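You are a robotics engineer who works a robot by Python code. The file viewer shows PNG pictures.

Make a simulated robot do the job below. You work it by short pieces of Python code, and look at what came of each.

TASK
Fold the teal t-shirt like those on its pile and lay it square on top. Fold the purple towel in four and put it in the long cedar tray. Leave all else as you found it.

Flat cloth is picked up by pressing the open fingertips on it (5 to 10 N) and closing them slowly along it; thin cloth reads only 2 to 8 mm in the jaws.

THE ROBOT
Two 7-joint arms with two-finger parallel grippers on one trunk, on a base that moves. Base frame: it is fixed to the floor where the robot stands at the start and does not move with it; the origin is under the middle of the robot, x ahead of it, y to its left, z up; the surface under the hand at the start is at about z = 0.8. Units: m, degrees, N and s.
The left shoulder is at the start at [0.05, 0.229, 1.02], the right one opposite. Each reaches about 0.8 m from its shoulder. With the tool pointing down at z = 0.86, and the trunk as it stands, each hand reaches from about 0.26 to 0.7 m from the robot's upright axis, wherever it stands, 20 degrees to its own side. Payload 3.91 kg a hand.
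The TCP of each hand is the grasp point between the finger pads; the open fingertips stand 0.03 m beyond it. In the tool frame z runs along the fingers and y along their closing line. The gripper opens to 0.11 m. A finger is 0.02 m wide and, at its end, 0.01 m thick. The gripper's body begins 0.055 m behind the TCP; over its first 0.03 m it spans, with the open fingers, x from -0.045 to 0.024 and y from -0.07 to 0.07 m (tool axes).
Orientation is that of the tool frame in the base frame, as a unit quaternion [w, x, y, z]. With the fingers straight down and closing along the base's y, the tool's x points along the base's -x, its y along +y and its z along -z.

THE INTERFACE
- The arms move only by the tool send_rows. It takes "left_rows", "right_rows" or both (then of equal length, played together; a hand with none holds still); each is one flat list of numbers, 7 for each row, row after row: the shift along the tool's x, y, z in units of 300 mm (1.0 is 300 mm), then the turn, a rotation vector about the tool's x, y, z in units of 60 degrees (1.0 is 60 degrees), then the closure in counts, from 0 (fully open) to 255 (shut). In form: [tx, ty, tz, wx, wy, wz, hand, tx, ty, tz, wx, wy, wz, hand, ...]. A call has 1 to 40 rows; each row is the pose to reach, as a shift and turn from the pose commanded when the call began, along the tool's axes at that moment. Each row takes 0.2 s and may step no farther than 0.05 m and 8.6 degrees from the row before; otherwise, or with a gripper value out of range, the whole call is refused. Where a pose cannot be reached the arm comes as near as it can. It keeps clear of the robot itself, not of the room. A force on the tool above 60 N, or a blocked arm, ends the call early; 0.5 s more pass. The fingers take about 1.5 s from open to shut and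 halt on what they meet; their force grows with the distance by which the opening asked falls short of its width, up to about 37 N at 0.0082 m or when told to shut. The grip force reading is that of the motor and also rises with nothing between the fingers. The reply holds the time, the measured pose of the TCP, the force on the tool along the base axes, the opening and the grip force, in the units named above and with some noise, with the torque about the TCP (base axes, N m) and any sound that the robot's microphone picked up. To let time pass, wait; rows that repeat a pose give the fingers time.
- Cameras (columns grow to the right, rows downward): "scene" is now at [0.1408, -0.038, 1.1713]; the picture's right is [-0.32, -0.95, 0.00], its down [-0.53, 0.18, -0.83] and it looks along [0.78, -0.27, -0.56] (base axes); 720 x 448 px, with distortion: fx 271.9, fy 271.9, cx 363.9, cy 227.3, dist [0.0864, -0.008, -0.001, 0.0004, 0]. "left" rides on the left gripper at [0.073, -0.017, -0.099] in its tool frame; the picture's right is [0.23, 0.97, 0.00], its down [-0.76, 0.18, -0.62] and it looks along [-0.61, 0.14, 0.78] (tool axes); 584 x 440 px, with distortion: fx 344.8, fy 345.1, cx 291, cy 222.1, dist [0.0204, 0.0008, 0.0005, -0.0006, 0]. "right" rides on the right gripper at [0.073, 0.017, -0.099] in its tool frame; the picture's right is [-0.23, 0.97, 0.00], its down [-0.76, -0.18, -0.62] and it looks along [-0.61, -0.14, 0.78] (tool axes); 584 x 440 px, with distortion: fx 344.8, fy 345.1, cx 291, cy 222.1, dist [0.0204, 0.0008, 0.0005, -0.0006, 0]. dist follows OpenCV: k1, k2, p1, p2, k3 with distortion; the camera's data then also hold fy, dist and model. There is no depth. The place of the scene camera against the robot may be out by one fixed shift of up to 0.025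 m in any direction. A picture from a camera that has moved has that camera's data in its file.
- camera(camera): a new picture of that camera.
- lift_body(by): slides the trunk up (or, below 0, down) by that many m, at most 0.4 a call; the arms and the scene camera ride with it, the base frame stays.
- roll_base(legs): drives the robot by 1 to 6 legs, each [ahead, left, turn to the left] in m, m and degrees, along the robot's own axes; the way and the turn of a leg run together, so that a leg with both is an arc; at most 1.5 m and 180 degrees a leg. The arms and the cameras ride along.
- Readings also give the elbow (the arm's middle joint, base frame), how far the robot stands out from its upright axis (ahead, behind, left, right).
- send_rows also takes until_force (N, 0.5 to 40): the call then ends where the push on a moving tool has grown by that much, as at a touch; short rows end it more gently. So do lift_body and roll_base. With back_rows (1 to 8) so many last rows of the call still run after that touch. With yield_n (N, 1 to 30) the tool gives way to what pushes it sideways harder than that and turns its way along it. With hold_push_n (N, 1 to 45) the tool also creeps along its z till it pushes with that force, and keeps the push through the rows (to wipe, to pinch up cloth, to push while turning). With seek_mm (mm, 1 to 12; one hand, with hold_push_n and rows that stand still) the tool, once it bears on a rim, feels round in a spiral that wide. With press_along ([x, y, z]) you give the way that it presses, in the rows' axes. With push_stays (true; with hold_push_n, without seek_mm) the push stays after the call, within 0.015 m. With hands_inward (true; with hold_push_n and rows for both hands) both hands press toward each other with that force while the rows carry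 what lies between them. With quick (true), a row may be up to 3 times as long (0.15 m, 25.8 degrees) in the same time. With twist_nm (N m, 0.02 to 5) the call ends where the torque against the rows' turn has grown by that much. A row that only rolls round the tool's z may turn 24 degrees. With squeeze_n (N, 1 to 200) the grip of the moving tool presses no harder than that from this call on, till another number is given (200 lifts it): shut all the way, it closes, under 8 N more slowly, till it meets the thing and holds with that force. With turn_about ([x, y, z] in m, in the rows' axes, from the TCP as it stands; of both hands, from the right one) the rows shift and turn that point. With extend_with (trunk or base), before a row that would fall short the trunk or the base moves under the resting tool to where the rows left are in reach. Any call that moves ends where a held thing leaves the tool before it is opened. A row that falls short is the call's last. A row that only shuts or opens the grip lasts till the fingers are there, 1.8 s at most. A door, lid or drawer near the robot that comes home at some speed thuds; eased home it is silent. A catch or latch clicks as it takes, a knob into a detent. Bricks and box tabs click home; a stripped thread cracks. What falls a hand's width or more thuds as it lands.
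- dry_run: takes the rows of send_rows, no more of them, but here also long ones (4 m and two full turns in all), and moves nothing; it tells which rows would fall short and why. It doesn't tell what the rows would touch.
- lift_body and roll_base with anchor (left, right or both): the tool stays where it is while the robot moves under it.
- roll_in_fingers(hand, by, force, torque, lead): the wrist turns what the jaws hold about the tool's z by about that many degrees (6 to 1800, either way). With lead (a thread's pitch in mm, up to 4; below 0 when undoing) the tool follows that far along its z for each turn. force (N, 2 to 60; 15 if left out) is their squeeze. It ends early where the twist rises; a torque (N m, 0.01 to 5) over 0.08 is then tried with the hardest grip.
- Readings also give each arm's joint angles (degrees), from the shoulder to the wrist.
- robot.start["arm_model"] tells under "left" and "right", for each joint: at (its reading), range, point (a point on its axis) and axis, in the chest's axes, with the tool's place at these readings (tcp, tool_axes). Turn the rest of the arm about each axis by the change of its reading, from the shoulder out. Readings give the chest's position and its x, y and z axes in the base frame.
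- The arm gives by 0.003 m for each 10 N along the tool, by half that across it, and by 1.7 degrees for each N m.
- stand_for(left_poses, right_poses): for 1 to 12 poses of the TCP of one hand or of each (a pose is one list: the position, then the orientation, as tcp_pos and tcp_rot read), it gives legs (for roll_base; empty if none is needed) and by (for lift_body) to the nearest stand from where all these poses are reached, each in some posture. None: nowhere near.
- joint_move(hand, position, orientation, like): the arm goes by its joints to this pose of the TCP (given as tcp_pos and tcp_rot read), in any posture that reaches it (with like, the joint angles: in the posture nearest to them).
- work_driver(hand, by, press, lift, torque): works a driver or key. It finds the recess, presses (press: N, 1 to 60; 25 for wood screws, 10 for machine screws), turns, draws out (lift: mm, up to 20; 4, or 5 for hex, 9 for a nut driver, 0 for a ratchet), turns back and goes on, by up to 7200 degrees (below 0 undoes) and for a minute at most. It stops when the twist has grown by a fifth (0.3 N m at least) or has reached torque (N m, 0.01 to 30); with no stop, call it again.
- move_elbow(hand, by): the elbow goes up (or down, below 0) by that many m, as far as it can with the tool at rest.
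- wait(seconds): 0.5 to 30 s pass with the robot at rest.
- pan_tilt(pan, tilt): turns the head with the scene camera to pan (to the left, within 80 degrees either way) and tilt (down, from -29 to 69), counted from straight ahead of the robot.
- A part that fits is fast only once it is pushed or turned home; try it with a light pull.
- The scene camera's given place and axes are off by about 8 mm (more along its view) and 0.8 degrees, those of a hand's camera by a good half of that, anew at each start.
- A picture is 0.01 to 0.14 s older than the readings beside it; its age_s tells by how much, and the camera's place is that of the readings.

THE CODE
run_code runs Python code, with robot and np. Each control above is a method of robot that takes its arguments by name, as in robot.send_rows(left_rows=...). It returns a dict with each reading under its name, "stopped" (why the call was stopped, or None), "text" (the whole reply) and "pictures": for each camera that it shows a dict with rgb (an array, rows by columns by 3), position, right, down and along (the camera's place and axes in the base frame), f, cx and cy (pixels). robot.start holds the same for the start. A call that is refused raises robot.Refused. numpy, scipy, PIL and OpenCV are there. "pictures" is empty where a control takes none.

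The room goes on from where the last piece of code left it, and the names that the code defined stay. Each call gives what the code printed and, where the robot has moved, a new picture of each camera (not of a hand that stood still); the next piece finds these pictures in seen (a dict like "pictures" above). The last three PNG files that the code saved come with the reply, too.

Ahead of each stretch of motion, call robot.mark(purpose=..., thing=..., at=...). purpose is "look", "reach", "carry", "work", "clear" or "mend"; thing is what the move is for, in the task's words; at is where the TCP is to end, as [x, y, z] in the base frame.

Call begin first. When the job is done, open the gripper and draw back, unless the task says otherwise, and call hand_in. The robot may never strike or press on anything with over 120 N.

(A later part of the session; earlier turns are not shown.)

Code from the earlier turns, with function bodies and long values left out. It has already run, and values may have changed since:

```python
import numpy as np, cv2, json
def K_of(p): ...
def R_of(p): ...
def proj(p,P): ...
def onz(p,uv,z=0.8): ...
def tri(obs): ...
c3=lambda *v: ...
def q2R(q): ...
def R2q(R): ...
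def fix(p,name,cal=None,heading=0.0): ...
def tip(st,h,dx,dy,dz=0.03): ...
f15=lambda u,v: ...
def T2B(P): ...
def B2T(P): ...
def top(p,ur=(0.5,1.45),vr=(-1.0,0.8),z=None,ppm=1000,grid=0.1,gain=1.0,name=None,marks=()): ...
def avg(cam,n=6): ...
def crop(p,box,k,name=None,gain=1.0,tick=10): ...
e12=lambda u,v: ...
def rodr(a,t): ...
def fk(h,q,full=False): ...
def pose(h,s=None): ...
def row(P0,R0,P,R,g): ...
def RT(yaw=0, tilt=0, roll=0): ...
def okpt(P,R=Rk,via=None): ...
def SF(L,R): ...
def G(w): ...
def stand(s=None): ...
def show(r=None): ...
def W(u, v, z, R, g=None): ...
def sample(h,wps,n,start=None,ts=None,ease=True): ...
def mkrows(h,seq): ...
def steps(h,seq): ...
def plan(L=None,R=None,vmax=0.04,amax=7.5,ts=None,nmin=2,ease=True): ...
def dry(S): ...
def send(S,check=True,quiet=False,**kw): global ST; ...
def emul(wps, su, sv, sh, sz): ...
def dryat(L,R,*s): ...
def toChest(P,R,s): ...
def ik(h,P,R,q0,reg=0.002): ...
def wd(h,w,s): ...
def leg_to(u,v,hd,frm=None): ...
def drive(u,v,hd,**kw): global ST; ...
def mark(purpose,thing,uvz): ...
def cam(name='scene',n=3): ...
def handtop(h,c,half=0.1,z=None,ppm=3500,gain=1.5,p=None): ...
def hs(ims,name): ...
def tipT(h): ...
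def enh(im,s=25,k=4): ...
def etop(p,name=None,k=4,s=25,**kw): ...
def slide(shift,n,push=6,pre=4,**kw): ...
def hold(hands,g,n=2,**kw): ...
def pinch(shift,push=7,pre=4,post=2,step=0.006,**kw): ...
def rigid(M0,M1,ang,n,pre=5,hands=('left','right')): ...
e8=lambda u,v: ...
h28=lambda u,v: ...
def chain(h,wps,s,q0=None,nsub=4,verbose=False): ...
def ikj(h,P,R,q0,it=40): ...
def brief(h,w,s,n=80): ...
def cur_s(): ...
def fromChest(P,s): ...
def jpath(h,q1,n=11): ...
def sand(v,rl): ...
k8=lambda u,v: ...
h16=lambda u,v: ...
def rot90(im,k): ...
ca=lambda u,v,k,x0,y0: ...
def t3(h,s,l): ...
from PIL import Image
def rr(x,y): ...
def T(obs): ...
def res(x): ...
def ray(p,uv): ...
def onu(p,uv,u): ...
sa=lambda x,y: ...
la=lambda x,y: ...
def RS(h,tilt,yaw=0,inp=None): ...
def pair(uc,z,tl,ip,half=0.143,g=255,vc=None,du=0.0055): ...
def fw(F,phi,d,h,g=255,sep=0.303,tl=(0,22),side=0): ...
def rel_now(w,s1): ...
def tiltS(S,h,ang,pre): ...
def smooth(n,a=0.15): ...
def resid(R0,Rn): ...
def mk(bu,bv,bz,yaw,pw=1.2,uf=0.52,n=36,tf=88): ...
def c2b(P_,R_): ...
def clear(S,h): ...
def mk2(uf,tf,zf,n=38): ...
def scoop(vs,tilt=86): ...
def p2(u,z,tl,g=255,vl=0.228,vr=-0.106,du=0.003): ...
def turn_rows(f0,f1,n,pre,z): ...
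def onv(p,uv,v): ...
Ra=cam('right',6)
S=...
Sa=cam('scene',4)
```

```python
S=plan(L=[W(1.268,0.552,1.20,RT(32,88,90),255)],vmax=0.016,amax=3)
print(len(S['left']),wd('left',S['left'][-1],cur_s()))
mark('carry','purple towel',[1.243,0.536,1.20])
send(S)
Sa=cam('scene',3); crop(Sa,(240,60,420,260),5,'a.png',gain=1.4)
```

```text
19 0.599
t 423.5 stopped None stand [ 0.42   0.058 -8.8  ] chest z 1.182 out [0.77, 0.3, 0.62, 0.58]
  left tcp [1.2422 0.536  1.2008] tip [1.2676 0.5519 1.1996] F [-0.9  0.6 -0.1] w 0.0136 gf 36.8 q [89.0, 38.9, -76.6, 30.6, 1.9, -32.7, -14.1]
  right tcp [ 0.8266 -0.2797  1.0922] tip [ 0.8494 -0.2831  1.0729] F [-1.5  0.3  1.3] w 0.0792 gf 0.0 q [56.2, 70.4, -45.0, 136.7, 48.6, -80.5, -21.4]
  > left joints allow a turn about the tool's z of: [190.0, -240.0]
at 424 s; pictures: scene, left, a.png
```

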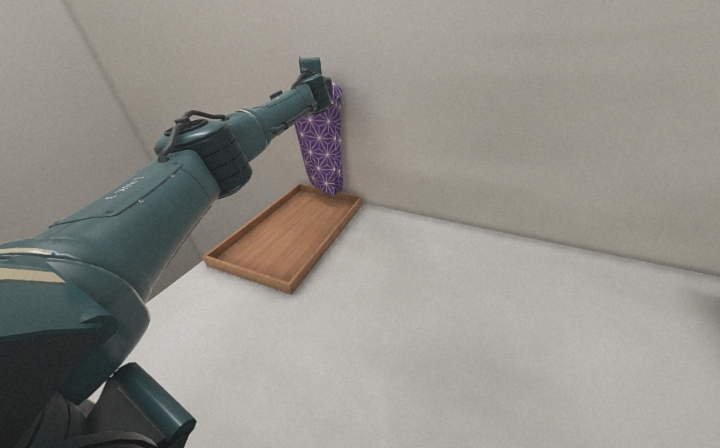

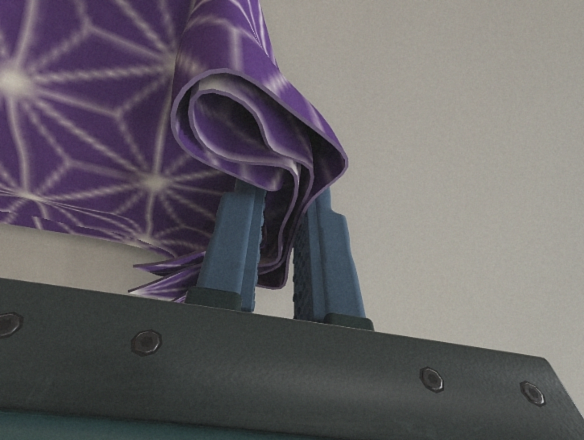

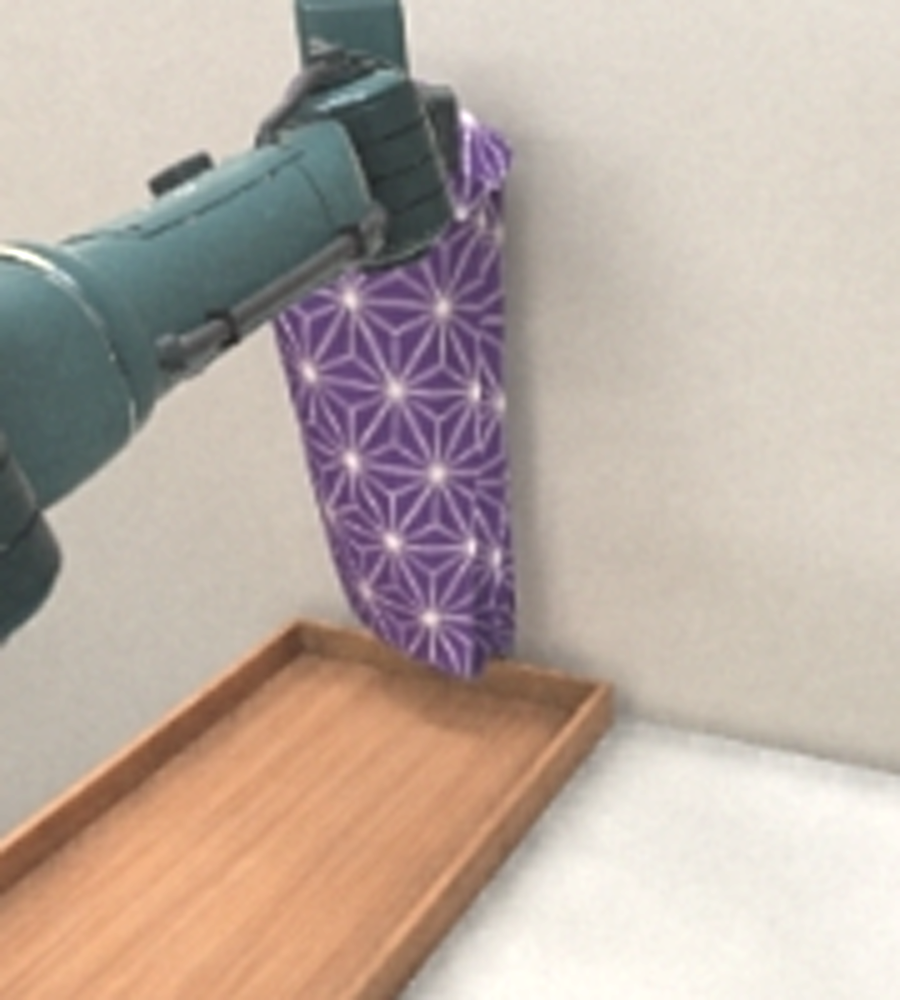

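```python
Sa=cam('scene',3); crop(Sa,(290,150,370,220),11,'a.png',gain=1.5)
for z in (0.845,0.855,0.865):
    print(z,[np.round(B2T(np.array(onz(Sa,uv,z)).ravel()),3)[:2].tolist() for uv in ((314,185),(334.5,195.5),(342,190))])
print([np.round(B2T(np.array(onz(Sa,uv,0.808)).ravel()),3)[:2].tolist() for uv in ((301,191),(354,201),(335,201),(323,198))])
```

```text
0.845 [[1.308, 0.62], [1.268, 0.514], [1.313, 0.507]]
0.855 [[1.292, 0.61], [1.254, 0.506], [1.298, 0.499]]
0.865 [[1.276, 0.599], [1.239, 0.497], [1.282, 0.49]]
[[1.305, 0.682], [1.315, 0.462], [1.289, 0.526], [1.291, 0.577]]
at 424 s; pictures: a.png
```

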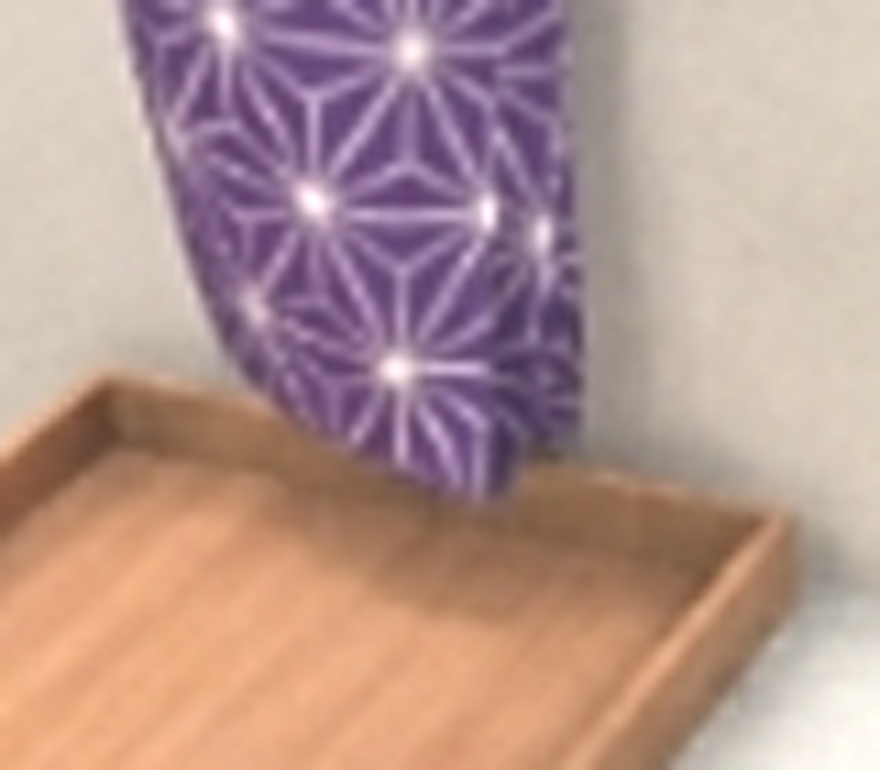

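```python
S=plan(L=[W(1.256,0.556,1.165,RT(28,86,90),255),W(1.222,0.559,1.13,RT(21,82,90),255),W(1.16,0.562,1.065,RT(11,73,90),255),W(1.10,0.564,1.0,RT(4,63,90),255)],vmax=0.018,amax=4)
print(len(S['left']))
mark('carry','purple towel',[0.926,0.564,0.852])
send(S)
Sa=cam('scene',4); crop(Sa,(200,130,400,310),5,'a.png',gain=1.4)
top(Sa,ur=(0.8,1.4),vr=(0.3,0.8),ppm=1500,grid=0.05,name='c.png',gain=1.2,z=0.818)
```

```text
23
t 429.8 stopped None stand [ 0.42   0.058 -8.8  ] chest z 1.1824 out [0.6, 0.3, 0.67, 0.58]
  left tcp [1.0732 0.5631 1.0138] tip [1.0999 0.565  1.0003] F [-0.6  0.3  0.5] w 0.0133 gf 36.1 q [82.0, 82.0, -96.1, 80.2, 54.7, -16.3, -49.7]
  right tcp [ 0.8266 -0.2799  1.0922] tip [ 0.8493 -0.2832  1.0729] F [-1.8  0.3  1.2] w 0.0792 gf 0.0 q [56.1, 70.5, -45.1, 136.7, 48.6, -80.5, -21.3]
  > left joints allow a turn about the tool's z of: [150.0, -230.0]
at 430 s; pictures: scene, left, a.png, c.png
```

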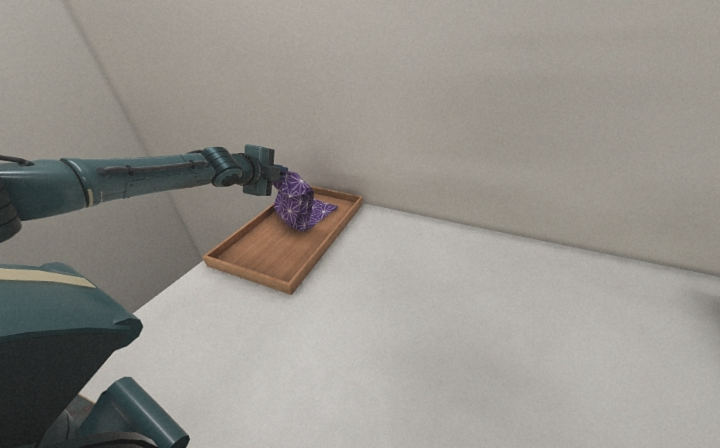

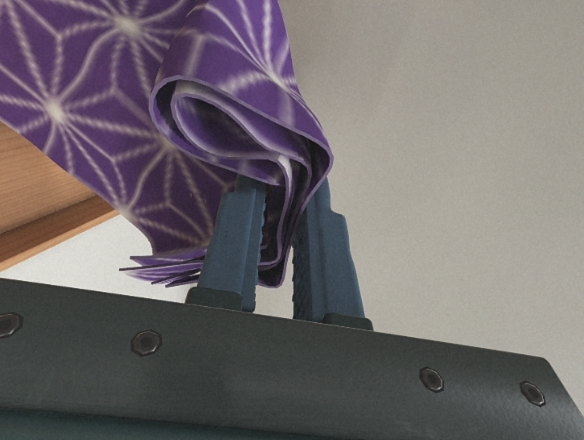

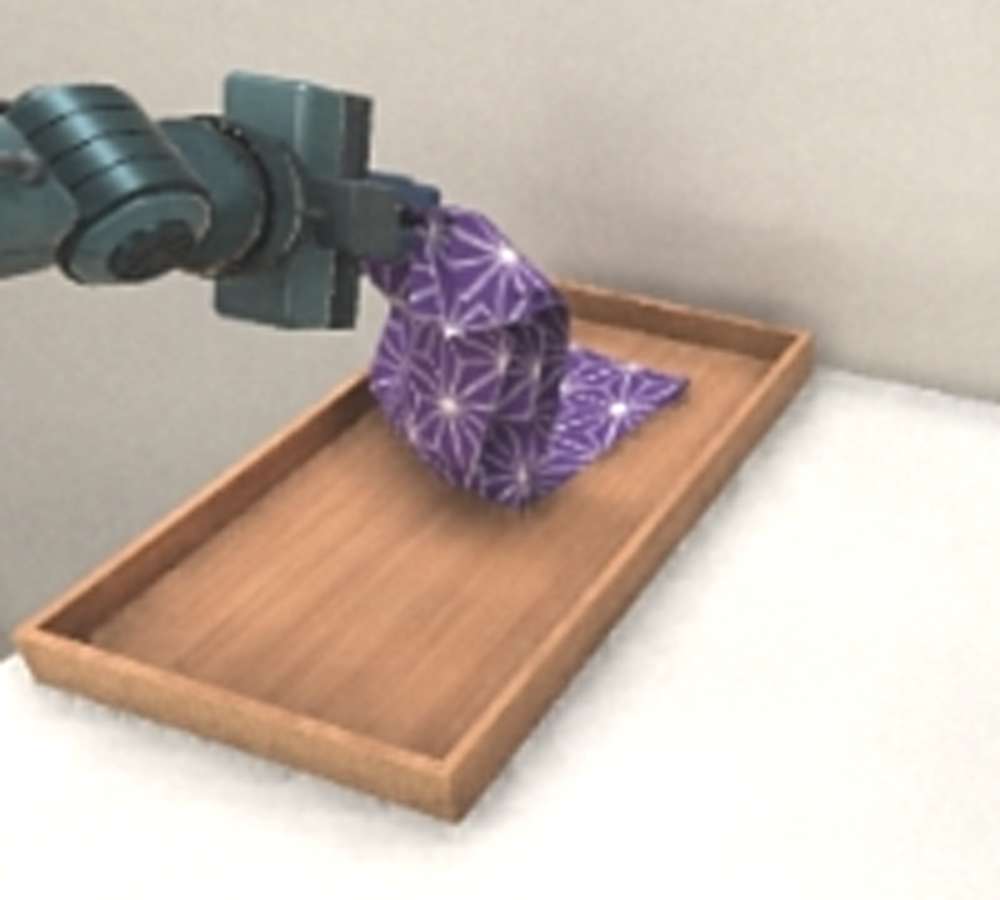

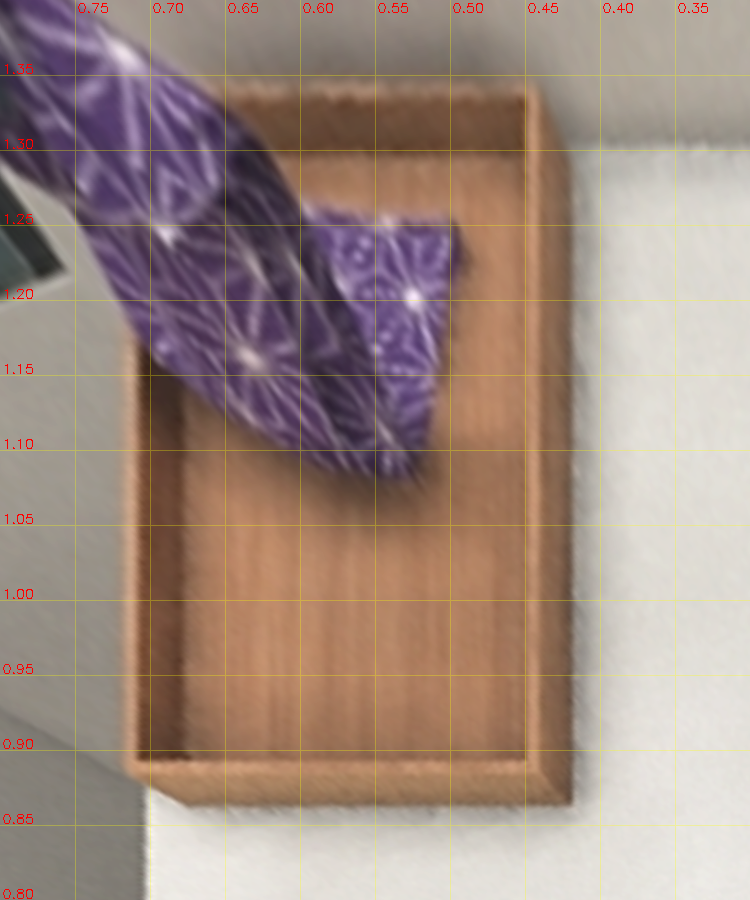

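```python
S=plan(L=[W(1.03,0.568,0.94,RT(1,54,90),255),W(0.975,0.572,0.892,RT(0,45,90),255),W(0.936,0.574,0.858,RT(0,38,90),255)],vmax=0.018,amax=4)
send(S)
Sa=cam('scene',4); crop(Sa,(170,150,370,310),5,'a.png',gain=1.4)
top(Sa,ur=(0.8,1.4),vr=(0.3,0.8),ppm=1500,grid=0.05,name='c.png',gain=1.2,z=0.818)
```

```text
t 434.2 stopped None stand [ 0.42   0.058 -8.8  ] chest z 1.1824 out [0.51, 0.3, 0.67, 0.58]
  left tcp [0.917  0.5746 0.8819] tip [0.9354 0.5746 0.8582] F [0.  0.3 0.3] w 0.0051 gf 6.4 q [71.7, 95.7, -101.8, 93.5, 79.7, -22.7, -75.4]
  right tcp [ 0.8266 -0.2799  1.0922] tip [ 0.8493 -0.2832  1.0729] F [-1.7  0.3  1.2] w 0.0792 gf 0.0 q [56.1, 70.5, -45.1, 136.7, 48.6, -80.5, -21.3]
  > left joints allow a turn about the tool's z of: [90.0, -240.0]
at 434 s; pictures: scene, left, a.png, c.png
```

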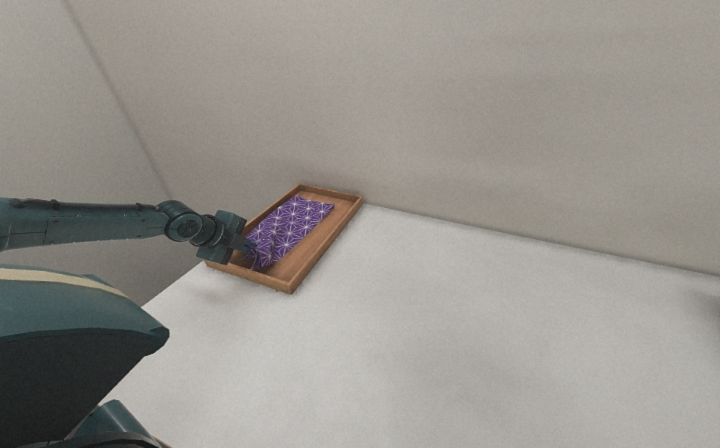

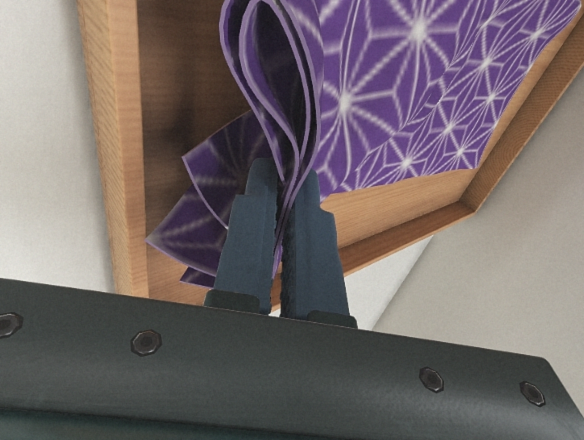

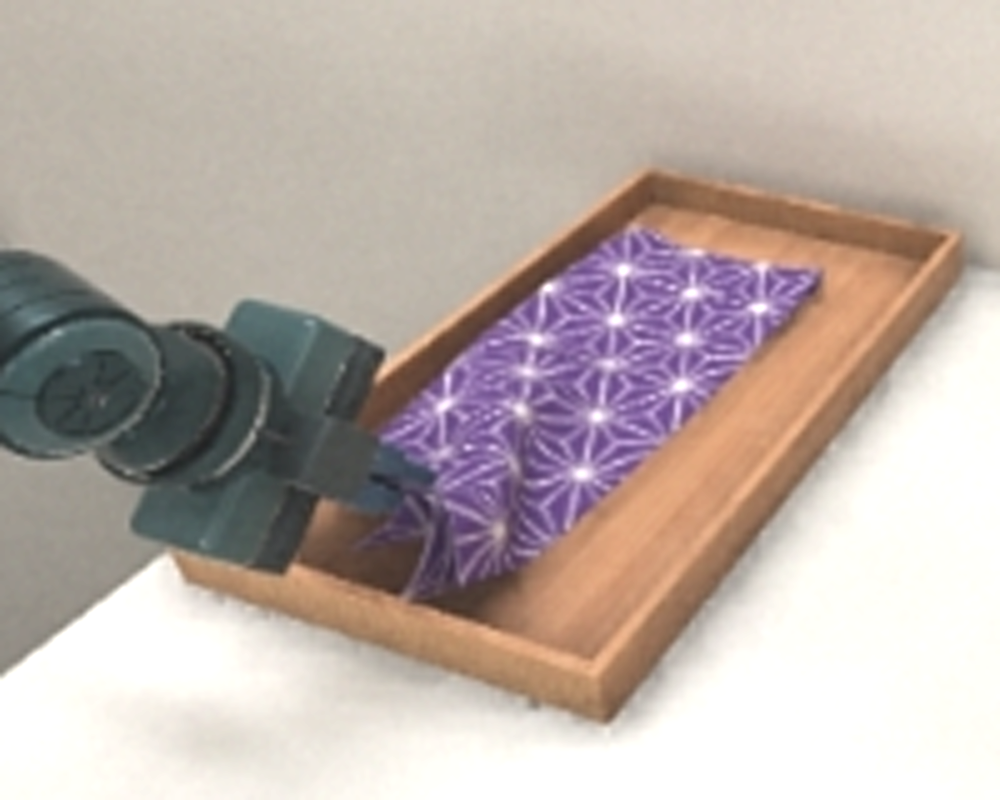

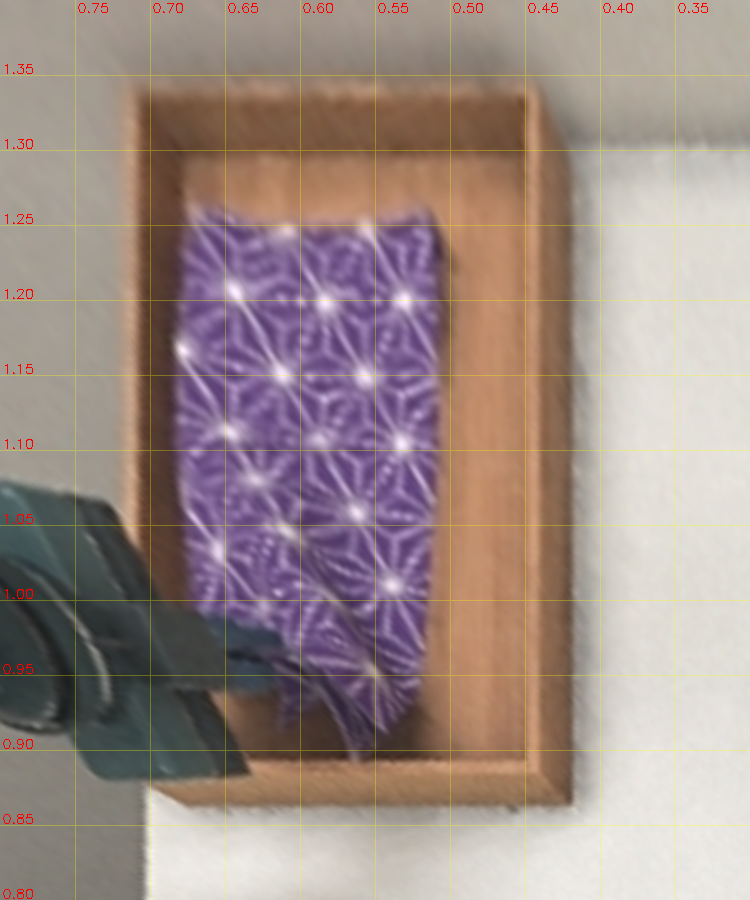

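```python
La=cam('left',6); Sa=cam('scene',8)
im=(np.clip(La['rgb']/255*1.3,0,1)**0.75*255).astype(np.uint8)
Image.fromarray(im[0:320,110:400]).resize((290*3,320*3),Image.LANCZOS).save('a.png')
crop(Sa,(225,230,290,280),15,'b.png',gain=1.7)
print('ply4',T([(La,(182,157)),(Sa,(240.2,258.8))]))
print('ply3',T([(La,(145,241)),(Sa,(250.5,270))]))
print('ply1',T([(La,(180,281)),(Sa,(261.5,267))]))
for nm,uv in (('ply4',(182,157)),('ply3',(145,241)),('ply1',(180,281))):
    print(nm,[np.round(B2T(np.array(onz(La,uv,z)).ravel()),3).tolist() for z in (0.81,0.82,0.83)])
for nm,uv in (('wall top inner a',(107,0)),('b',(127,200)),('wall foot',(140,100))):
    print(nm,[np.round(B2T(np.array(onz(La,uv,z)).ravel()),3).tolist() for z in (0.808,0.834)])
```

```text
ply4 (array([0.895, 0.586, 0.847]), [0.0012, 0.0012])
ply3 (array([0.882, 0.544, 0.838]), [0.0035, 0.0035])
ply1 (array([0.895, 0.52 , 0.846]), [0.0033, 0.0033])
ply4 [[0.914, 0.562, 0.81], [0.909, 0.568, 0.82], [0.904, 0.575, 0.83]]
ply3 [[0.895, 0.514, 0.81], [0.892, 0.524, 0.82], [0.888, 0.534, 0.83]]
ply1 [[0.916, 0.472, 0.81], [0.911, 0.485, 0.82], [0.906, 0.497, 0.83]]
wall top inner a [[0.887, 0.623, 0.808], [0.88, 0.628, 0.834]]
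b [[0.888, 0.541, 0.808], [0.881, 0.561, 0.834]]
wall foot [[0.896, 0.589, 0.808], [0.887, 0.6, 0.834]]
at 434 s; pictures: a.png, b.png
```

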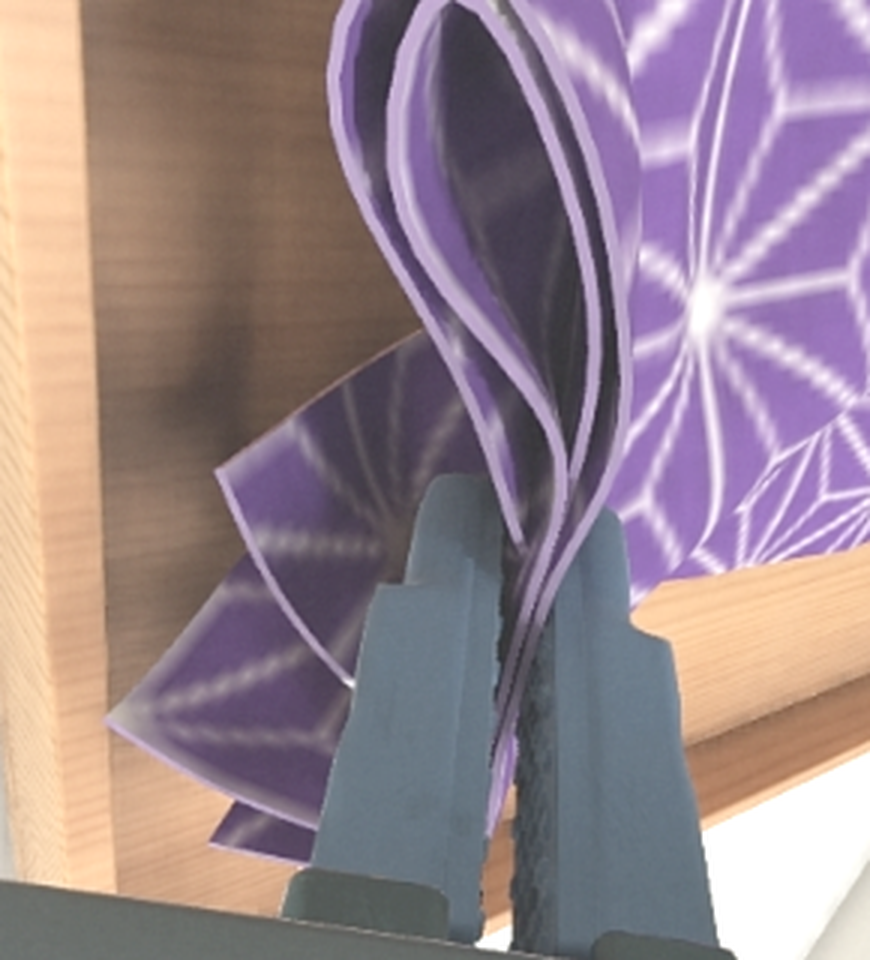

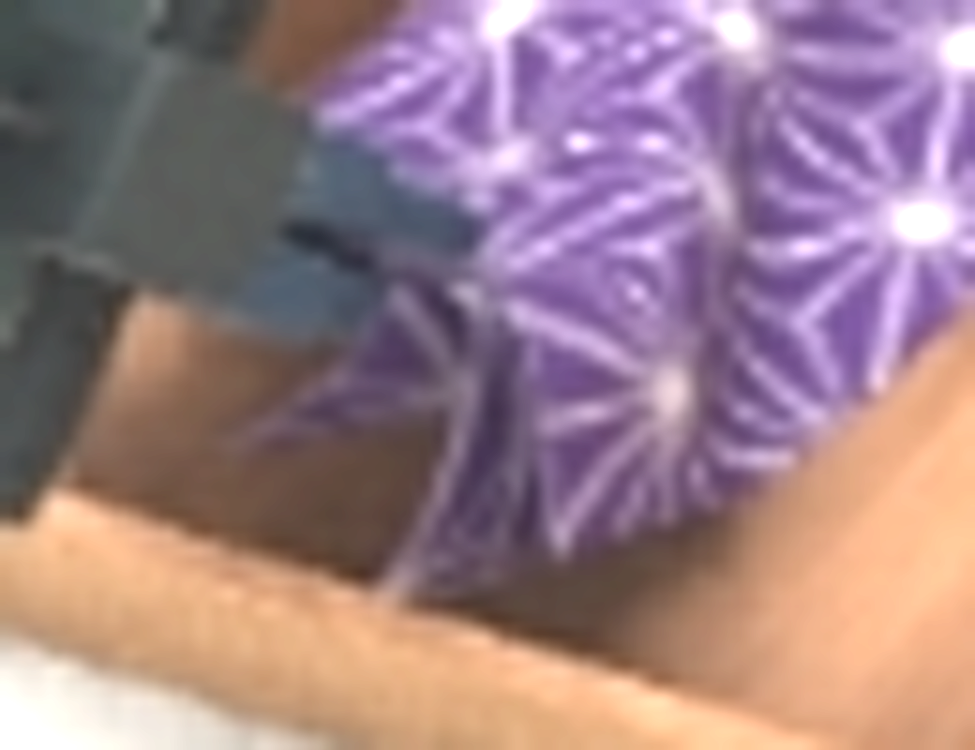

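```python
S=plan(L=[W(0.958,0.565,0.892,RT(0,46,90),255),W(0.972,0.515,0.903,RT(6,50,90),255)],vmax=0.016,amax=4)
mark('mend','purple towel',[0.95,0.513,0.922])
send(S,squeeze_n=33)
La=cam('left',4); Sa=cam('scene',6)
im=(np.clip(La['rgb']/255*1.3,0,1)**0.75*255).astype(np.uint8)
Image.fromarray(im[0:320,60:400]).resize((340*3,320*3),Image.LANCZOS).save('a.png')
crop(Sa,(225,185,345,285),8,'b.png',gain=1.6)
```

```text
t 436.5 stopped None stand [ 0.42   0.058 -8.8  ] chest z 1.1828 out [0.51, 0.3, 0.6, 0.58]
  left tcp [0.9496 0.5128 0.9227] tip [0.9725 0.5154 0.9035] F [-0.6  0.6  0.4] w 0.0043 gf 36.5 q [85.9, 94.1, -112.3, 106.3, 30.3, -28.2, -22.1]
  right tcp [ 0.8267 -0.2798  1.0922] tip [ 0.8494 -0.2832  1.0729] F [-1.7  0.3  1.1] w 0.0792 gf 0.1 q [55.0, 70.1, -43.8, 136.7, 48.4, -80.9, -21.7]
  > left joints allow a turn about the tool's z of: [150.0, -200.0]
at 437 s; pictures: scene, left, a.png, b.png
```

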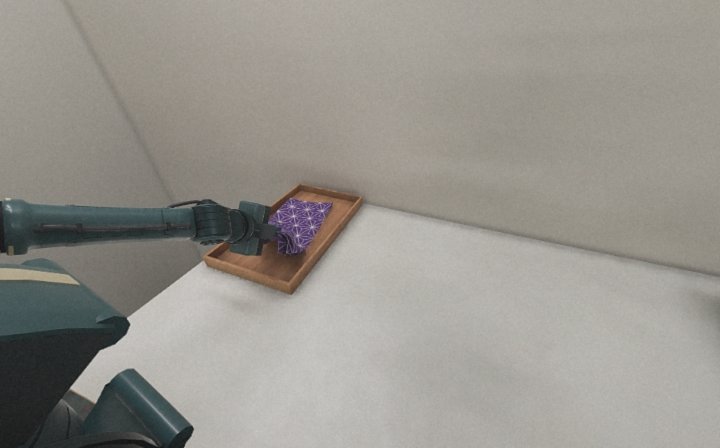

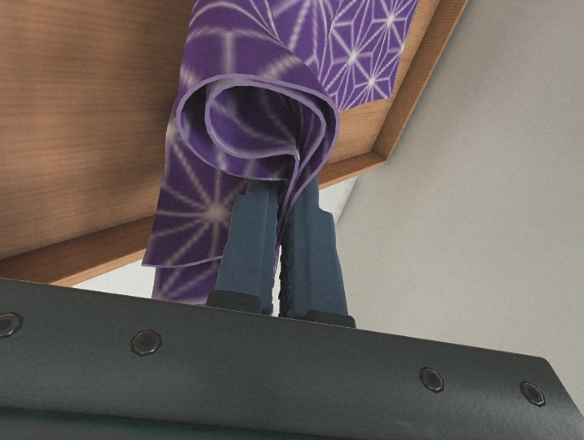

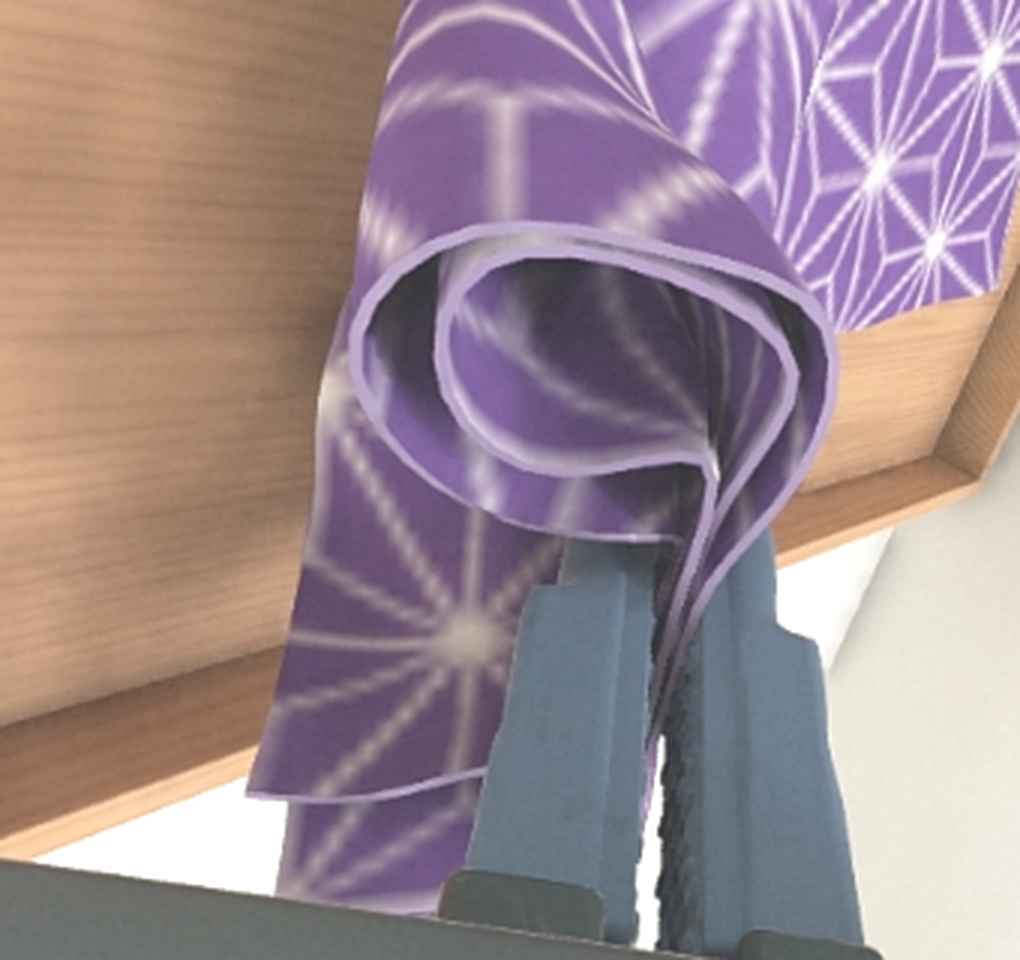

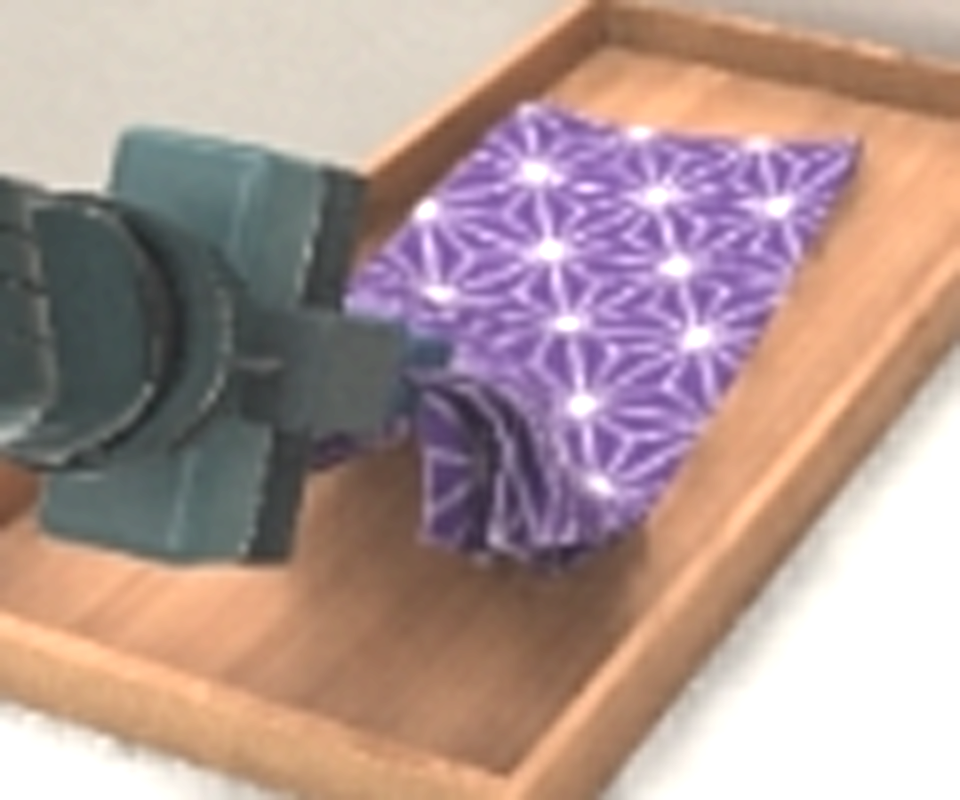

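```python
print('ply4',T([(La,(142,264)),(Sa,(277.7,252.3))]))
print('ply3',T([(La,(153,298)),(Sa,(286,253))]))
print('edge star',[onv(La,(170,130),v) for v in (0.50,0.48,0.46)])
top(Sa,ur=(0.8,1.4),vr=(0.3,0.8),ppm=1500,grid=0.05,name='c.png',gain=1.2,z=0.818)
```

```text
ply4 (array([0.919, 0.482, 0.886]), [0.0026, 0.0026])
ply3 (array([0.924, 0.461, 0.887]), [0.0031, 0.0031])
edge star [array([0.979, 0.5  , 0.82 ]), array([1.009, 0.48 , 0.781]), array([1.039, 0.46 , 0.743])]
at 437 s; pictures: c.png
```

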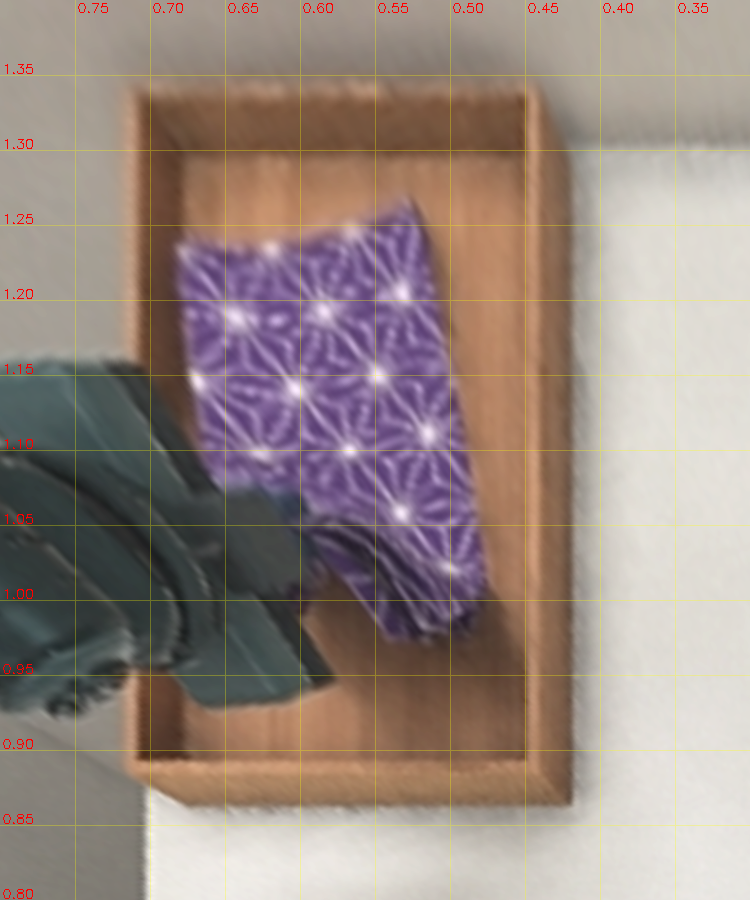

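```python
S=plan(L=[W(0.957,0.526,0.882,RT(6,49,90),255),W(0.935,0.543,0.862,RT(4,47,90),255),W(0.914,0.560,0.853,RT(2,45,90),255)],vmax=0.012,amax=4)
mark('carry','purple towel',[0.893,0.559,0.874])
send(S)
La=cam('left',4); Sa=cam('scene',6)
im=(np.clip(La['rgb']/255*1.3,0,1)**0.75*255).astype(np.uint8)
Image.fromarray(im[0:320,60:400]).resize((340*3,320*3),Image.LANCZOS).save('a.png')
crop(Sa,(215,185,345,295),8,'b.png',gain=1.6)
top(Sa,ur=(0.8,1.4),vr=(0.3,0.8),ppm=1500,grid=0.05,name='c.png',gain=1.2,z=0.818)
```

```text
t 439.7 stopped None stand [ 0.42   0.058 -8.8  ] chest z 1.1828 out [0.51, 0.3, 0.65, 0.58]
  left tcp [0.8933 0.5588 0.874 ] tip [0.9144 0.5595 0.8528] F [-0.1  0.2  0.5] w 0.0043 gf 36.9 q [73.9, 99.7, -110.1, 101.8, 40.5, -14.0, -36.7]
  right tcp [ 0.8267 -0.2798  1.0921] tip [ 0.8494 -0.2832  1.0728] F [-1.6  0.4  1.2] w 0.0792 gf 0.0 q [55.0, 70.1, -43.8, 136.7, 48.4, -80.9, -21.7]
  > left joints allow a turn about the tool's z of: [290.0, -240.0]
at 440 s; pictures: scene, left, a.png, b.png, c.png
```

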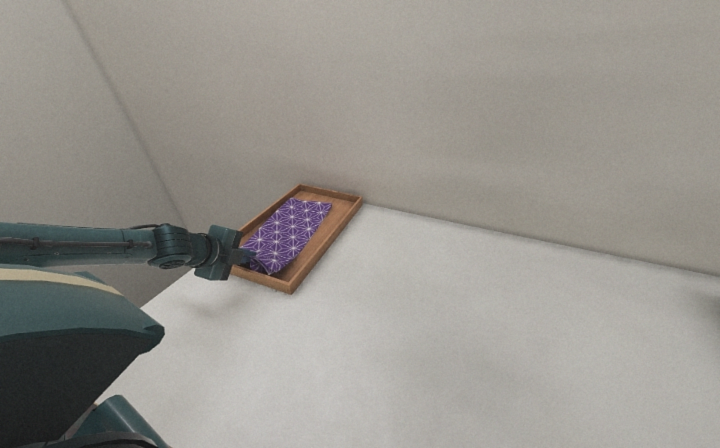

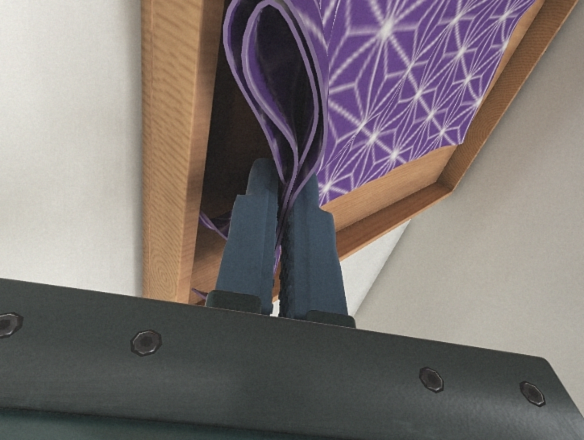

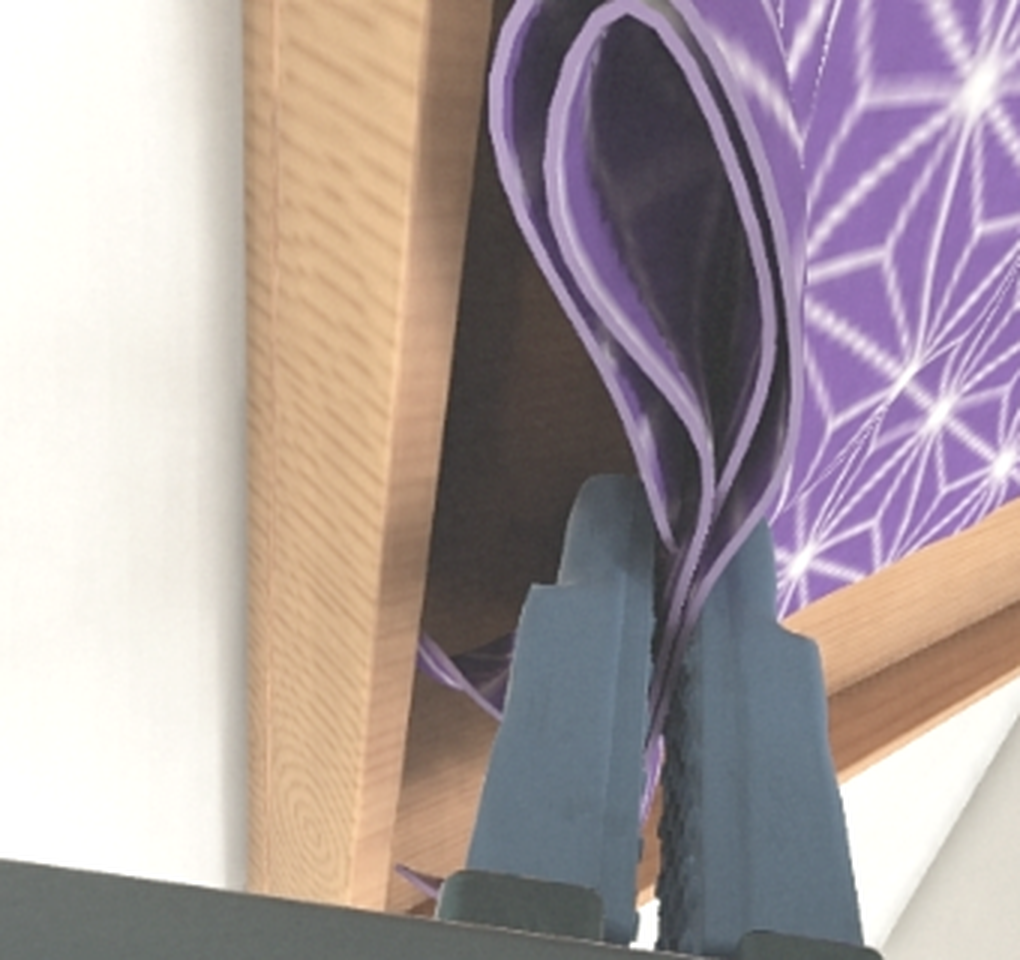

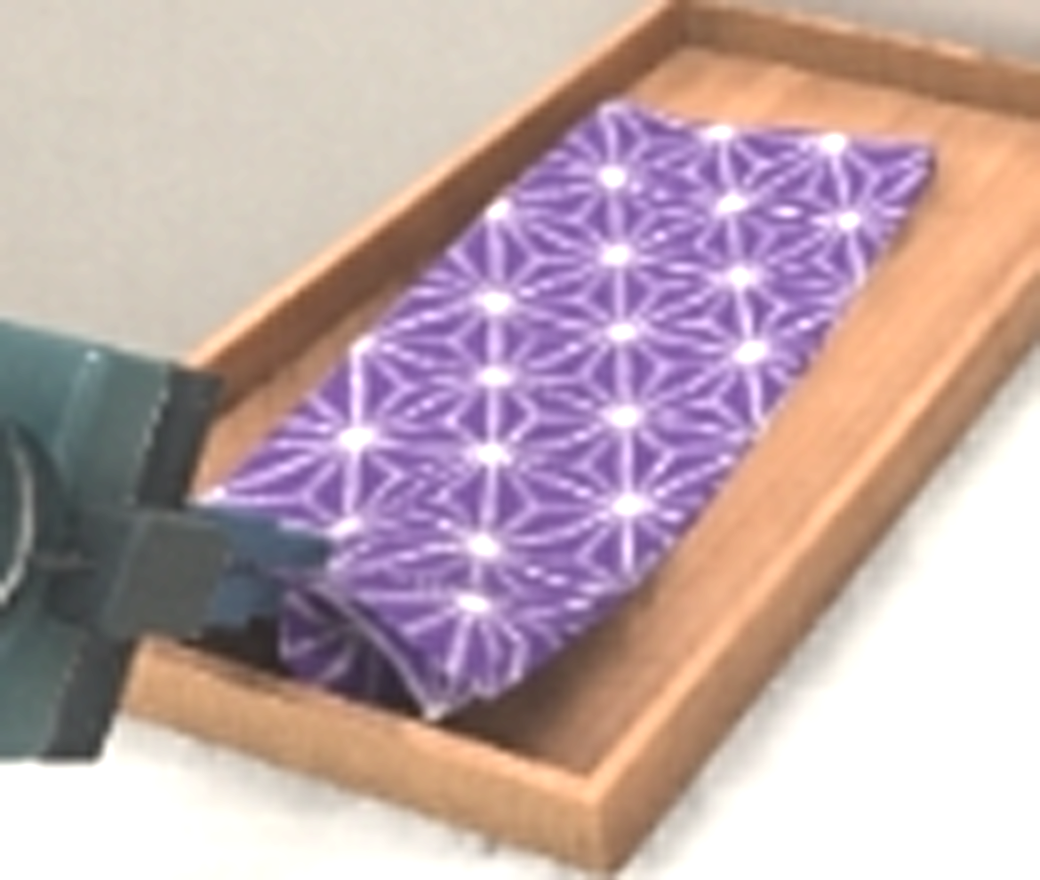

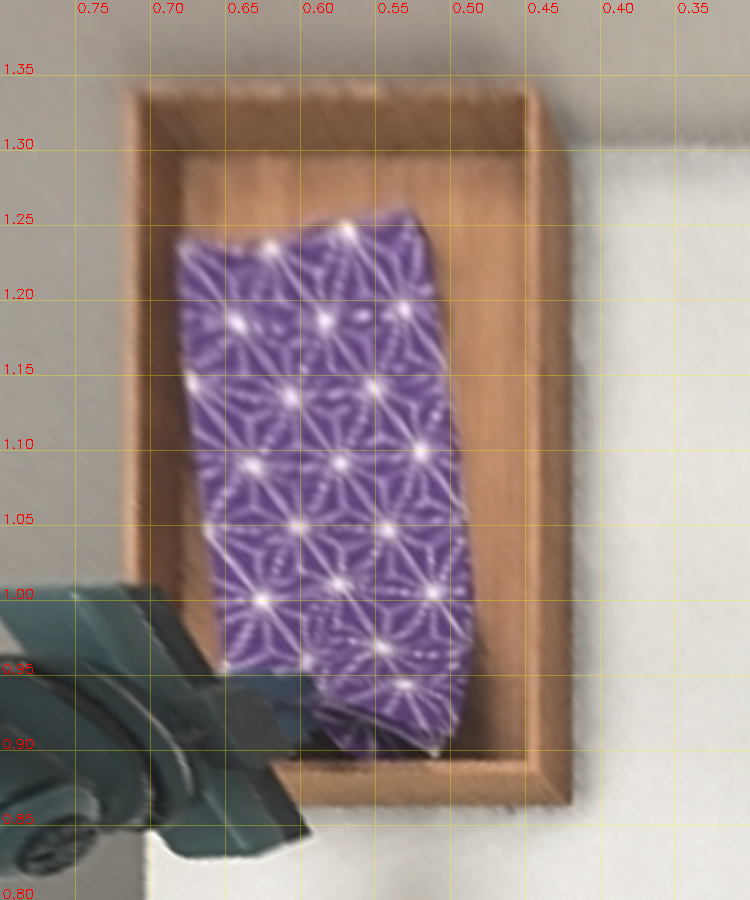

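```python
La=cam('left',10); Sa=cam('scene',12)
im=(np.clip(La['rgb']/255*2.0,0,1)**0.7*255).astype(np.uint8)
Image.fromarray(im[170:310,170:290]).resize((120*7,140*7),Image.BICUBIC).save('a.png')
im=(np.clip(Sa['rgb']/255*2.2,0,1)**0.7*255).astype(np.uint8)
Image.fromarray(im[245:285,235:290]).resize((55*18,40*18),Image.BICUBIC).save('b.png')
for uv in ((200,213),(213,227),(227,238),(192,289)):
    print(uv,[onu(La,uv,u)[1:].tolist() for u in (0.885,0.89,0.895,0.90)])
for uv in ((250.3,258.5),(249.7,266.5),(253,270),(269,274)):
    print(uv,[onu(Sa,uv,u)[1:].tolist() for u in (0.88,0.885,0.89,0.895)])
```

```text
(200, 213) [[0.543, 0.839], [0.537, 0.832], [0.531, 0.826], [0.524, 0.819]]
(213, 227) [[0.542, 0.848], [0.536, 0.842], [0.53, 0.836], [0.524, 0.83]]
(227, 238) [[0.544, 0.857], [0.537, 0.852], [0.531, 0.847], [0.525, 0.841]]
(192, 289) [[0.497, 0.84], [0.488, 0.833], [0.478, 0.827], [0.469, 0.82]]
(250.3, 258.5) [[0.533, 0.879], [0.54, 0.872], [0.546, 0.866], [0.553, 0.859]]
(249.7, 266.5) [[0.545, 0.848], [0.551, 0.841], [0.558, 0.834], [0.565, 0.826]]
(253, 270) [[0.538, 0.838], [0.544, 0.831], [0.551, 0.824], [0.557, 0.816]]
(269, 274) [[0.489, 0.843], [0.495, 0.836], [0.5, 0.829], [0.506, 0.822]]
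at 440 s; pictures: a.png, b.png
```

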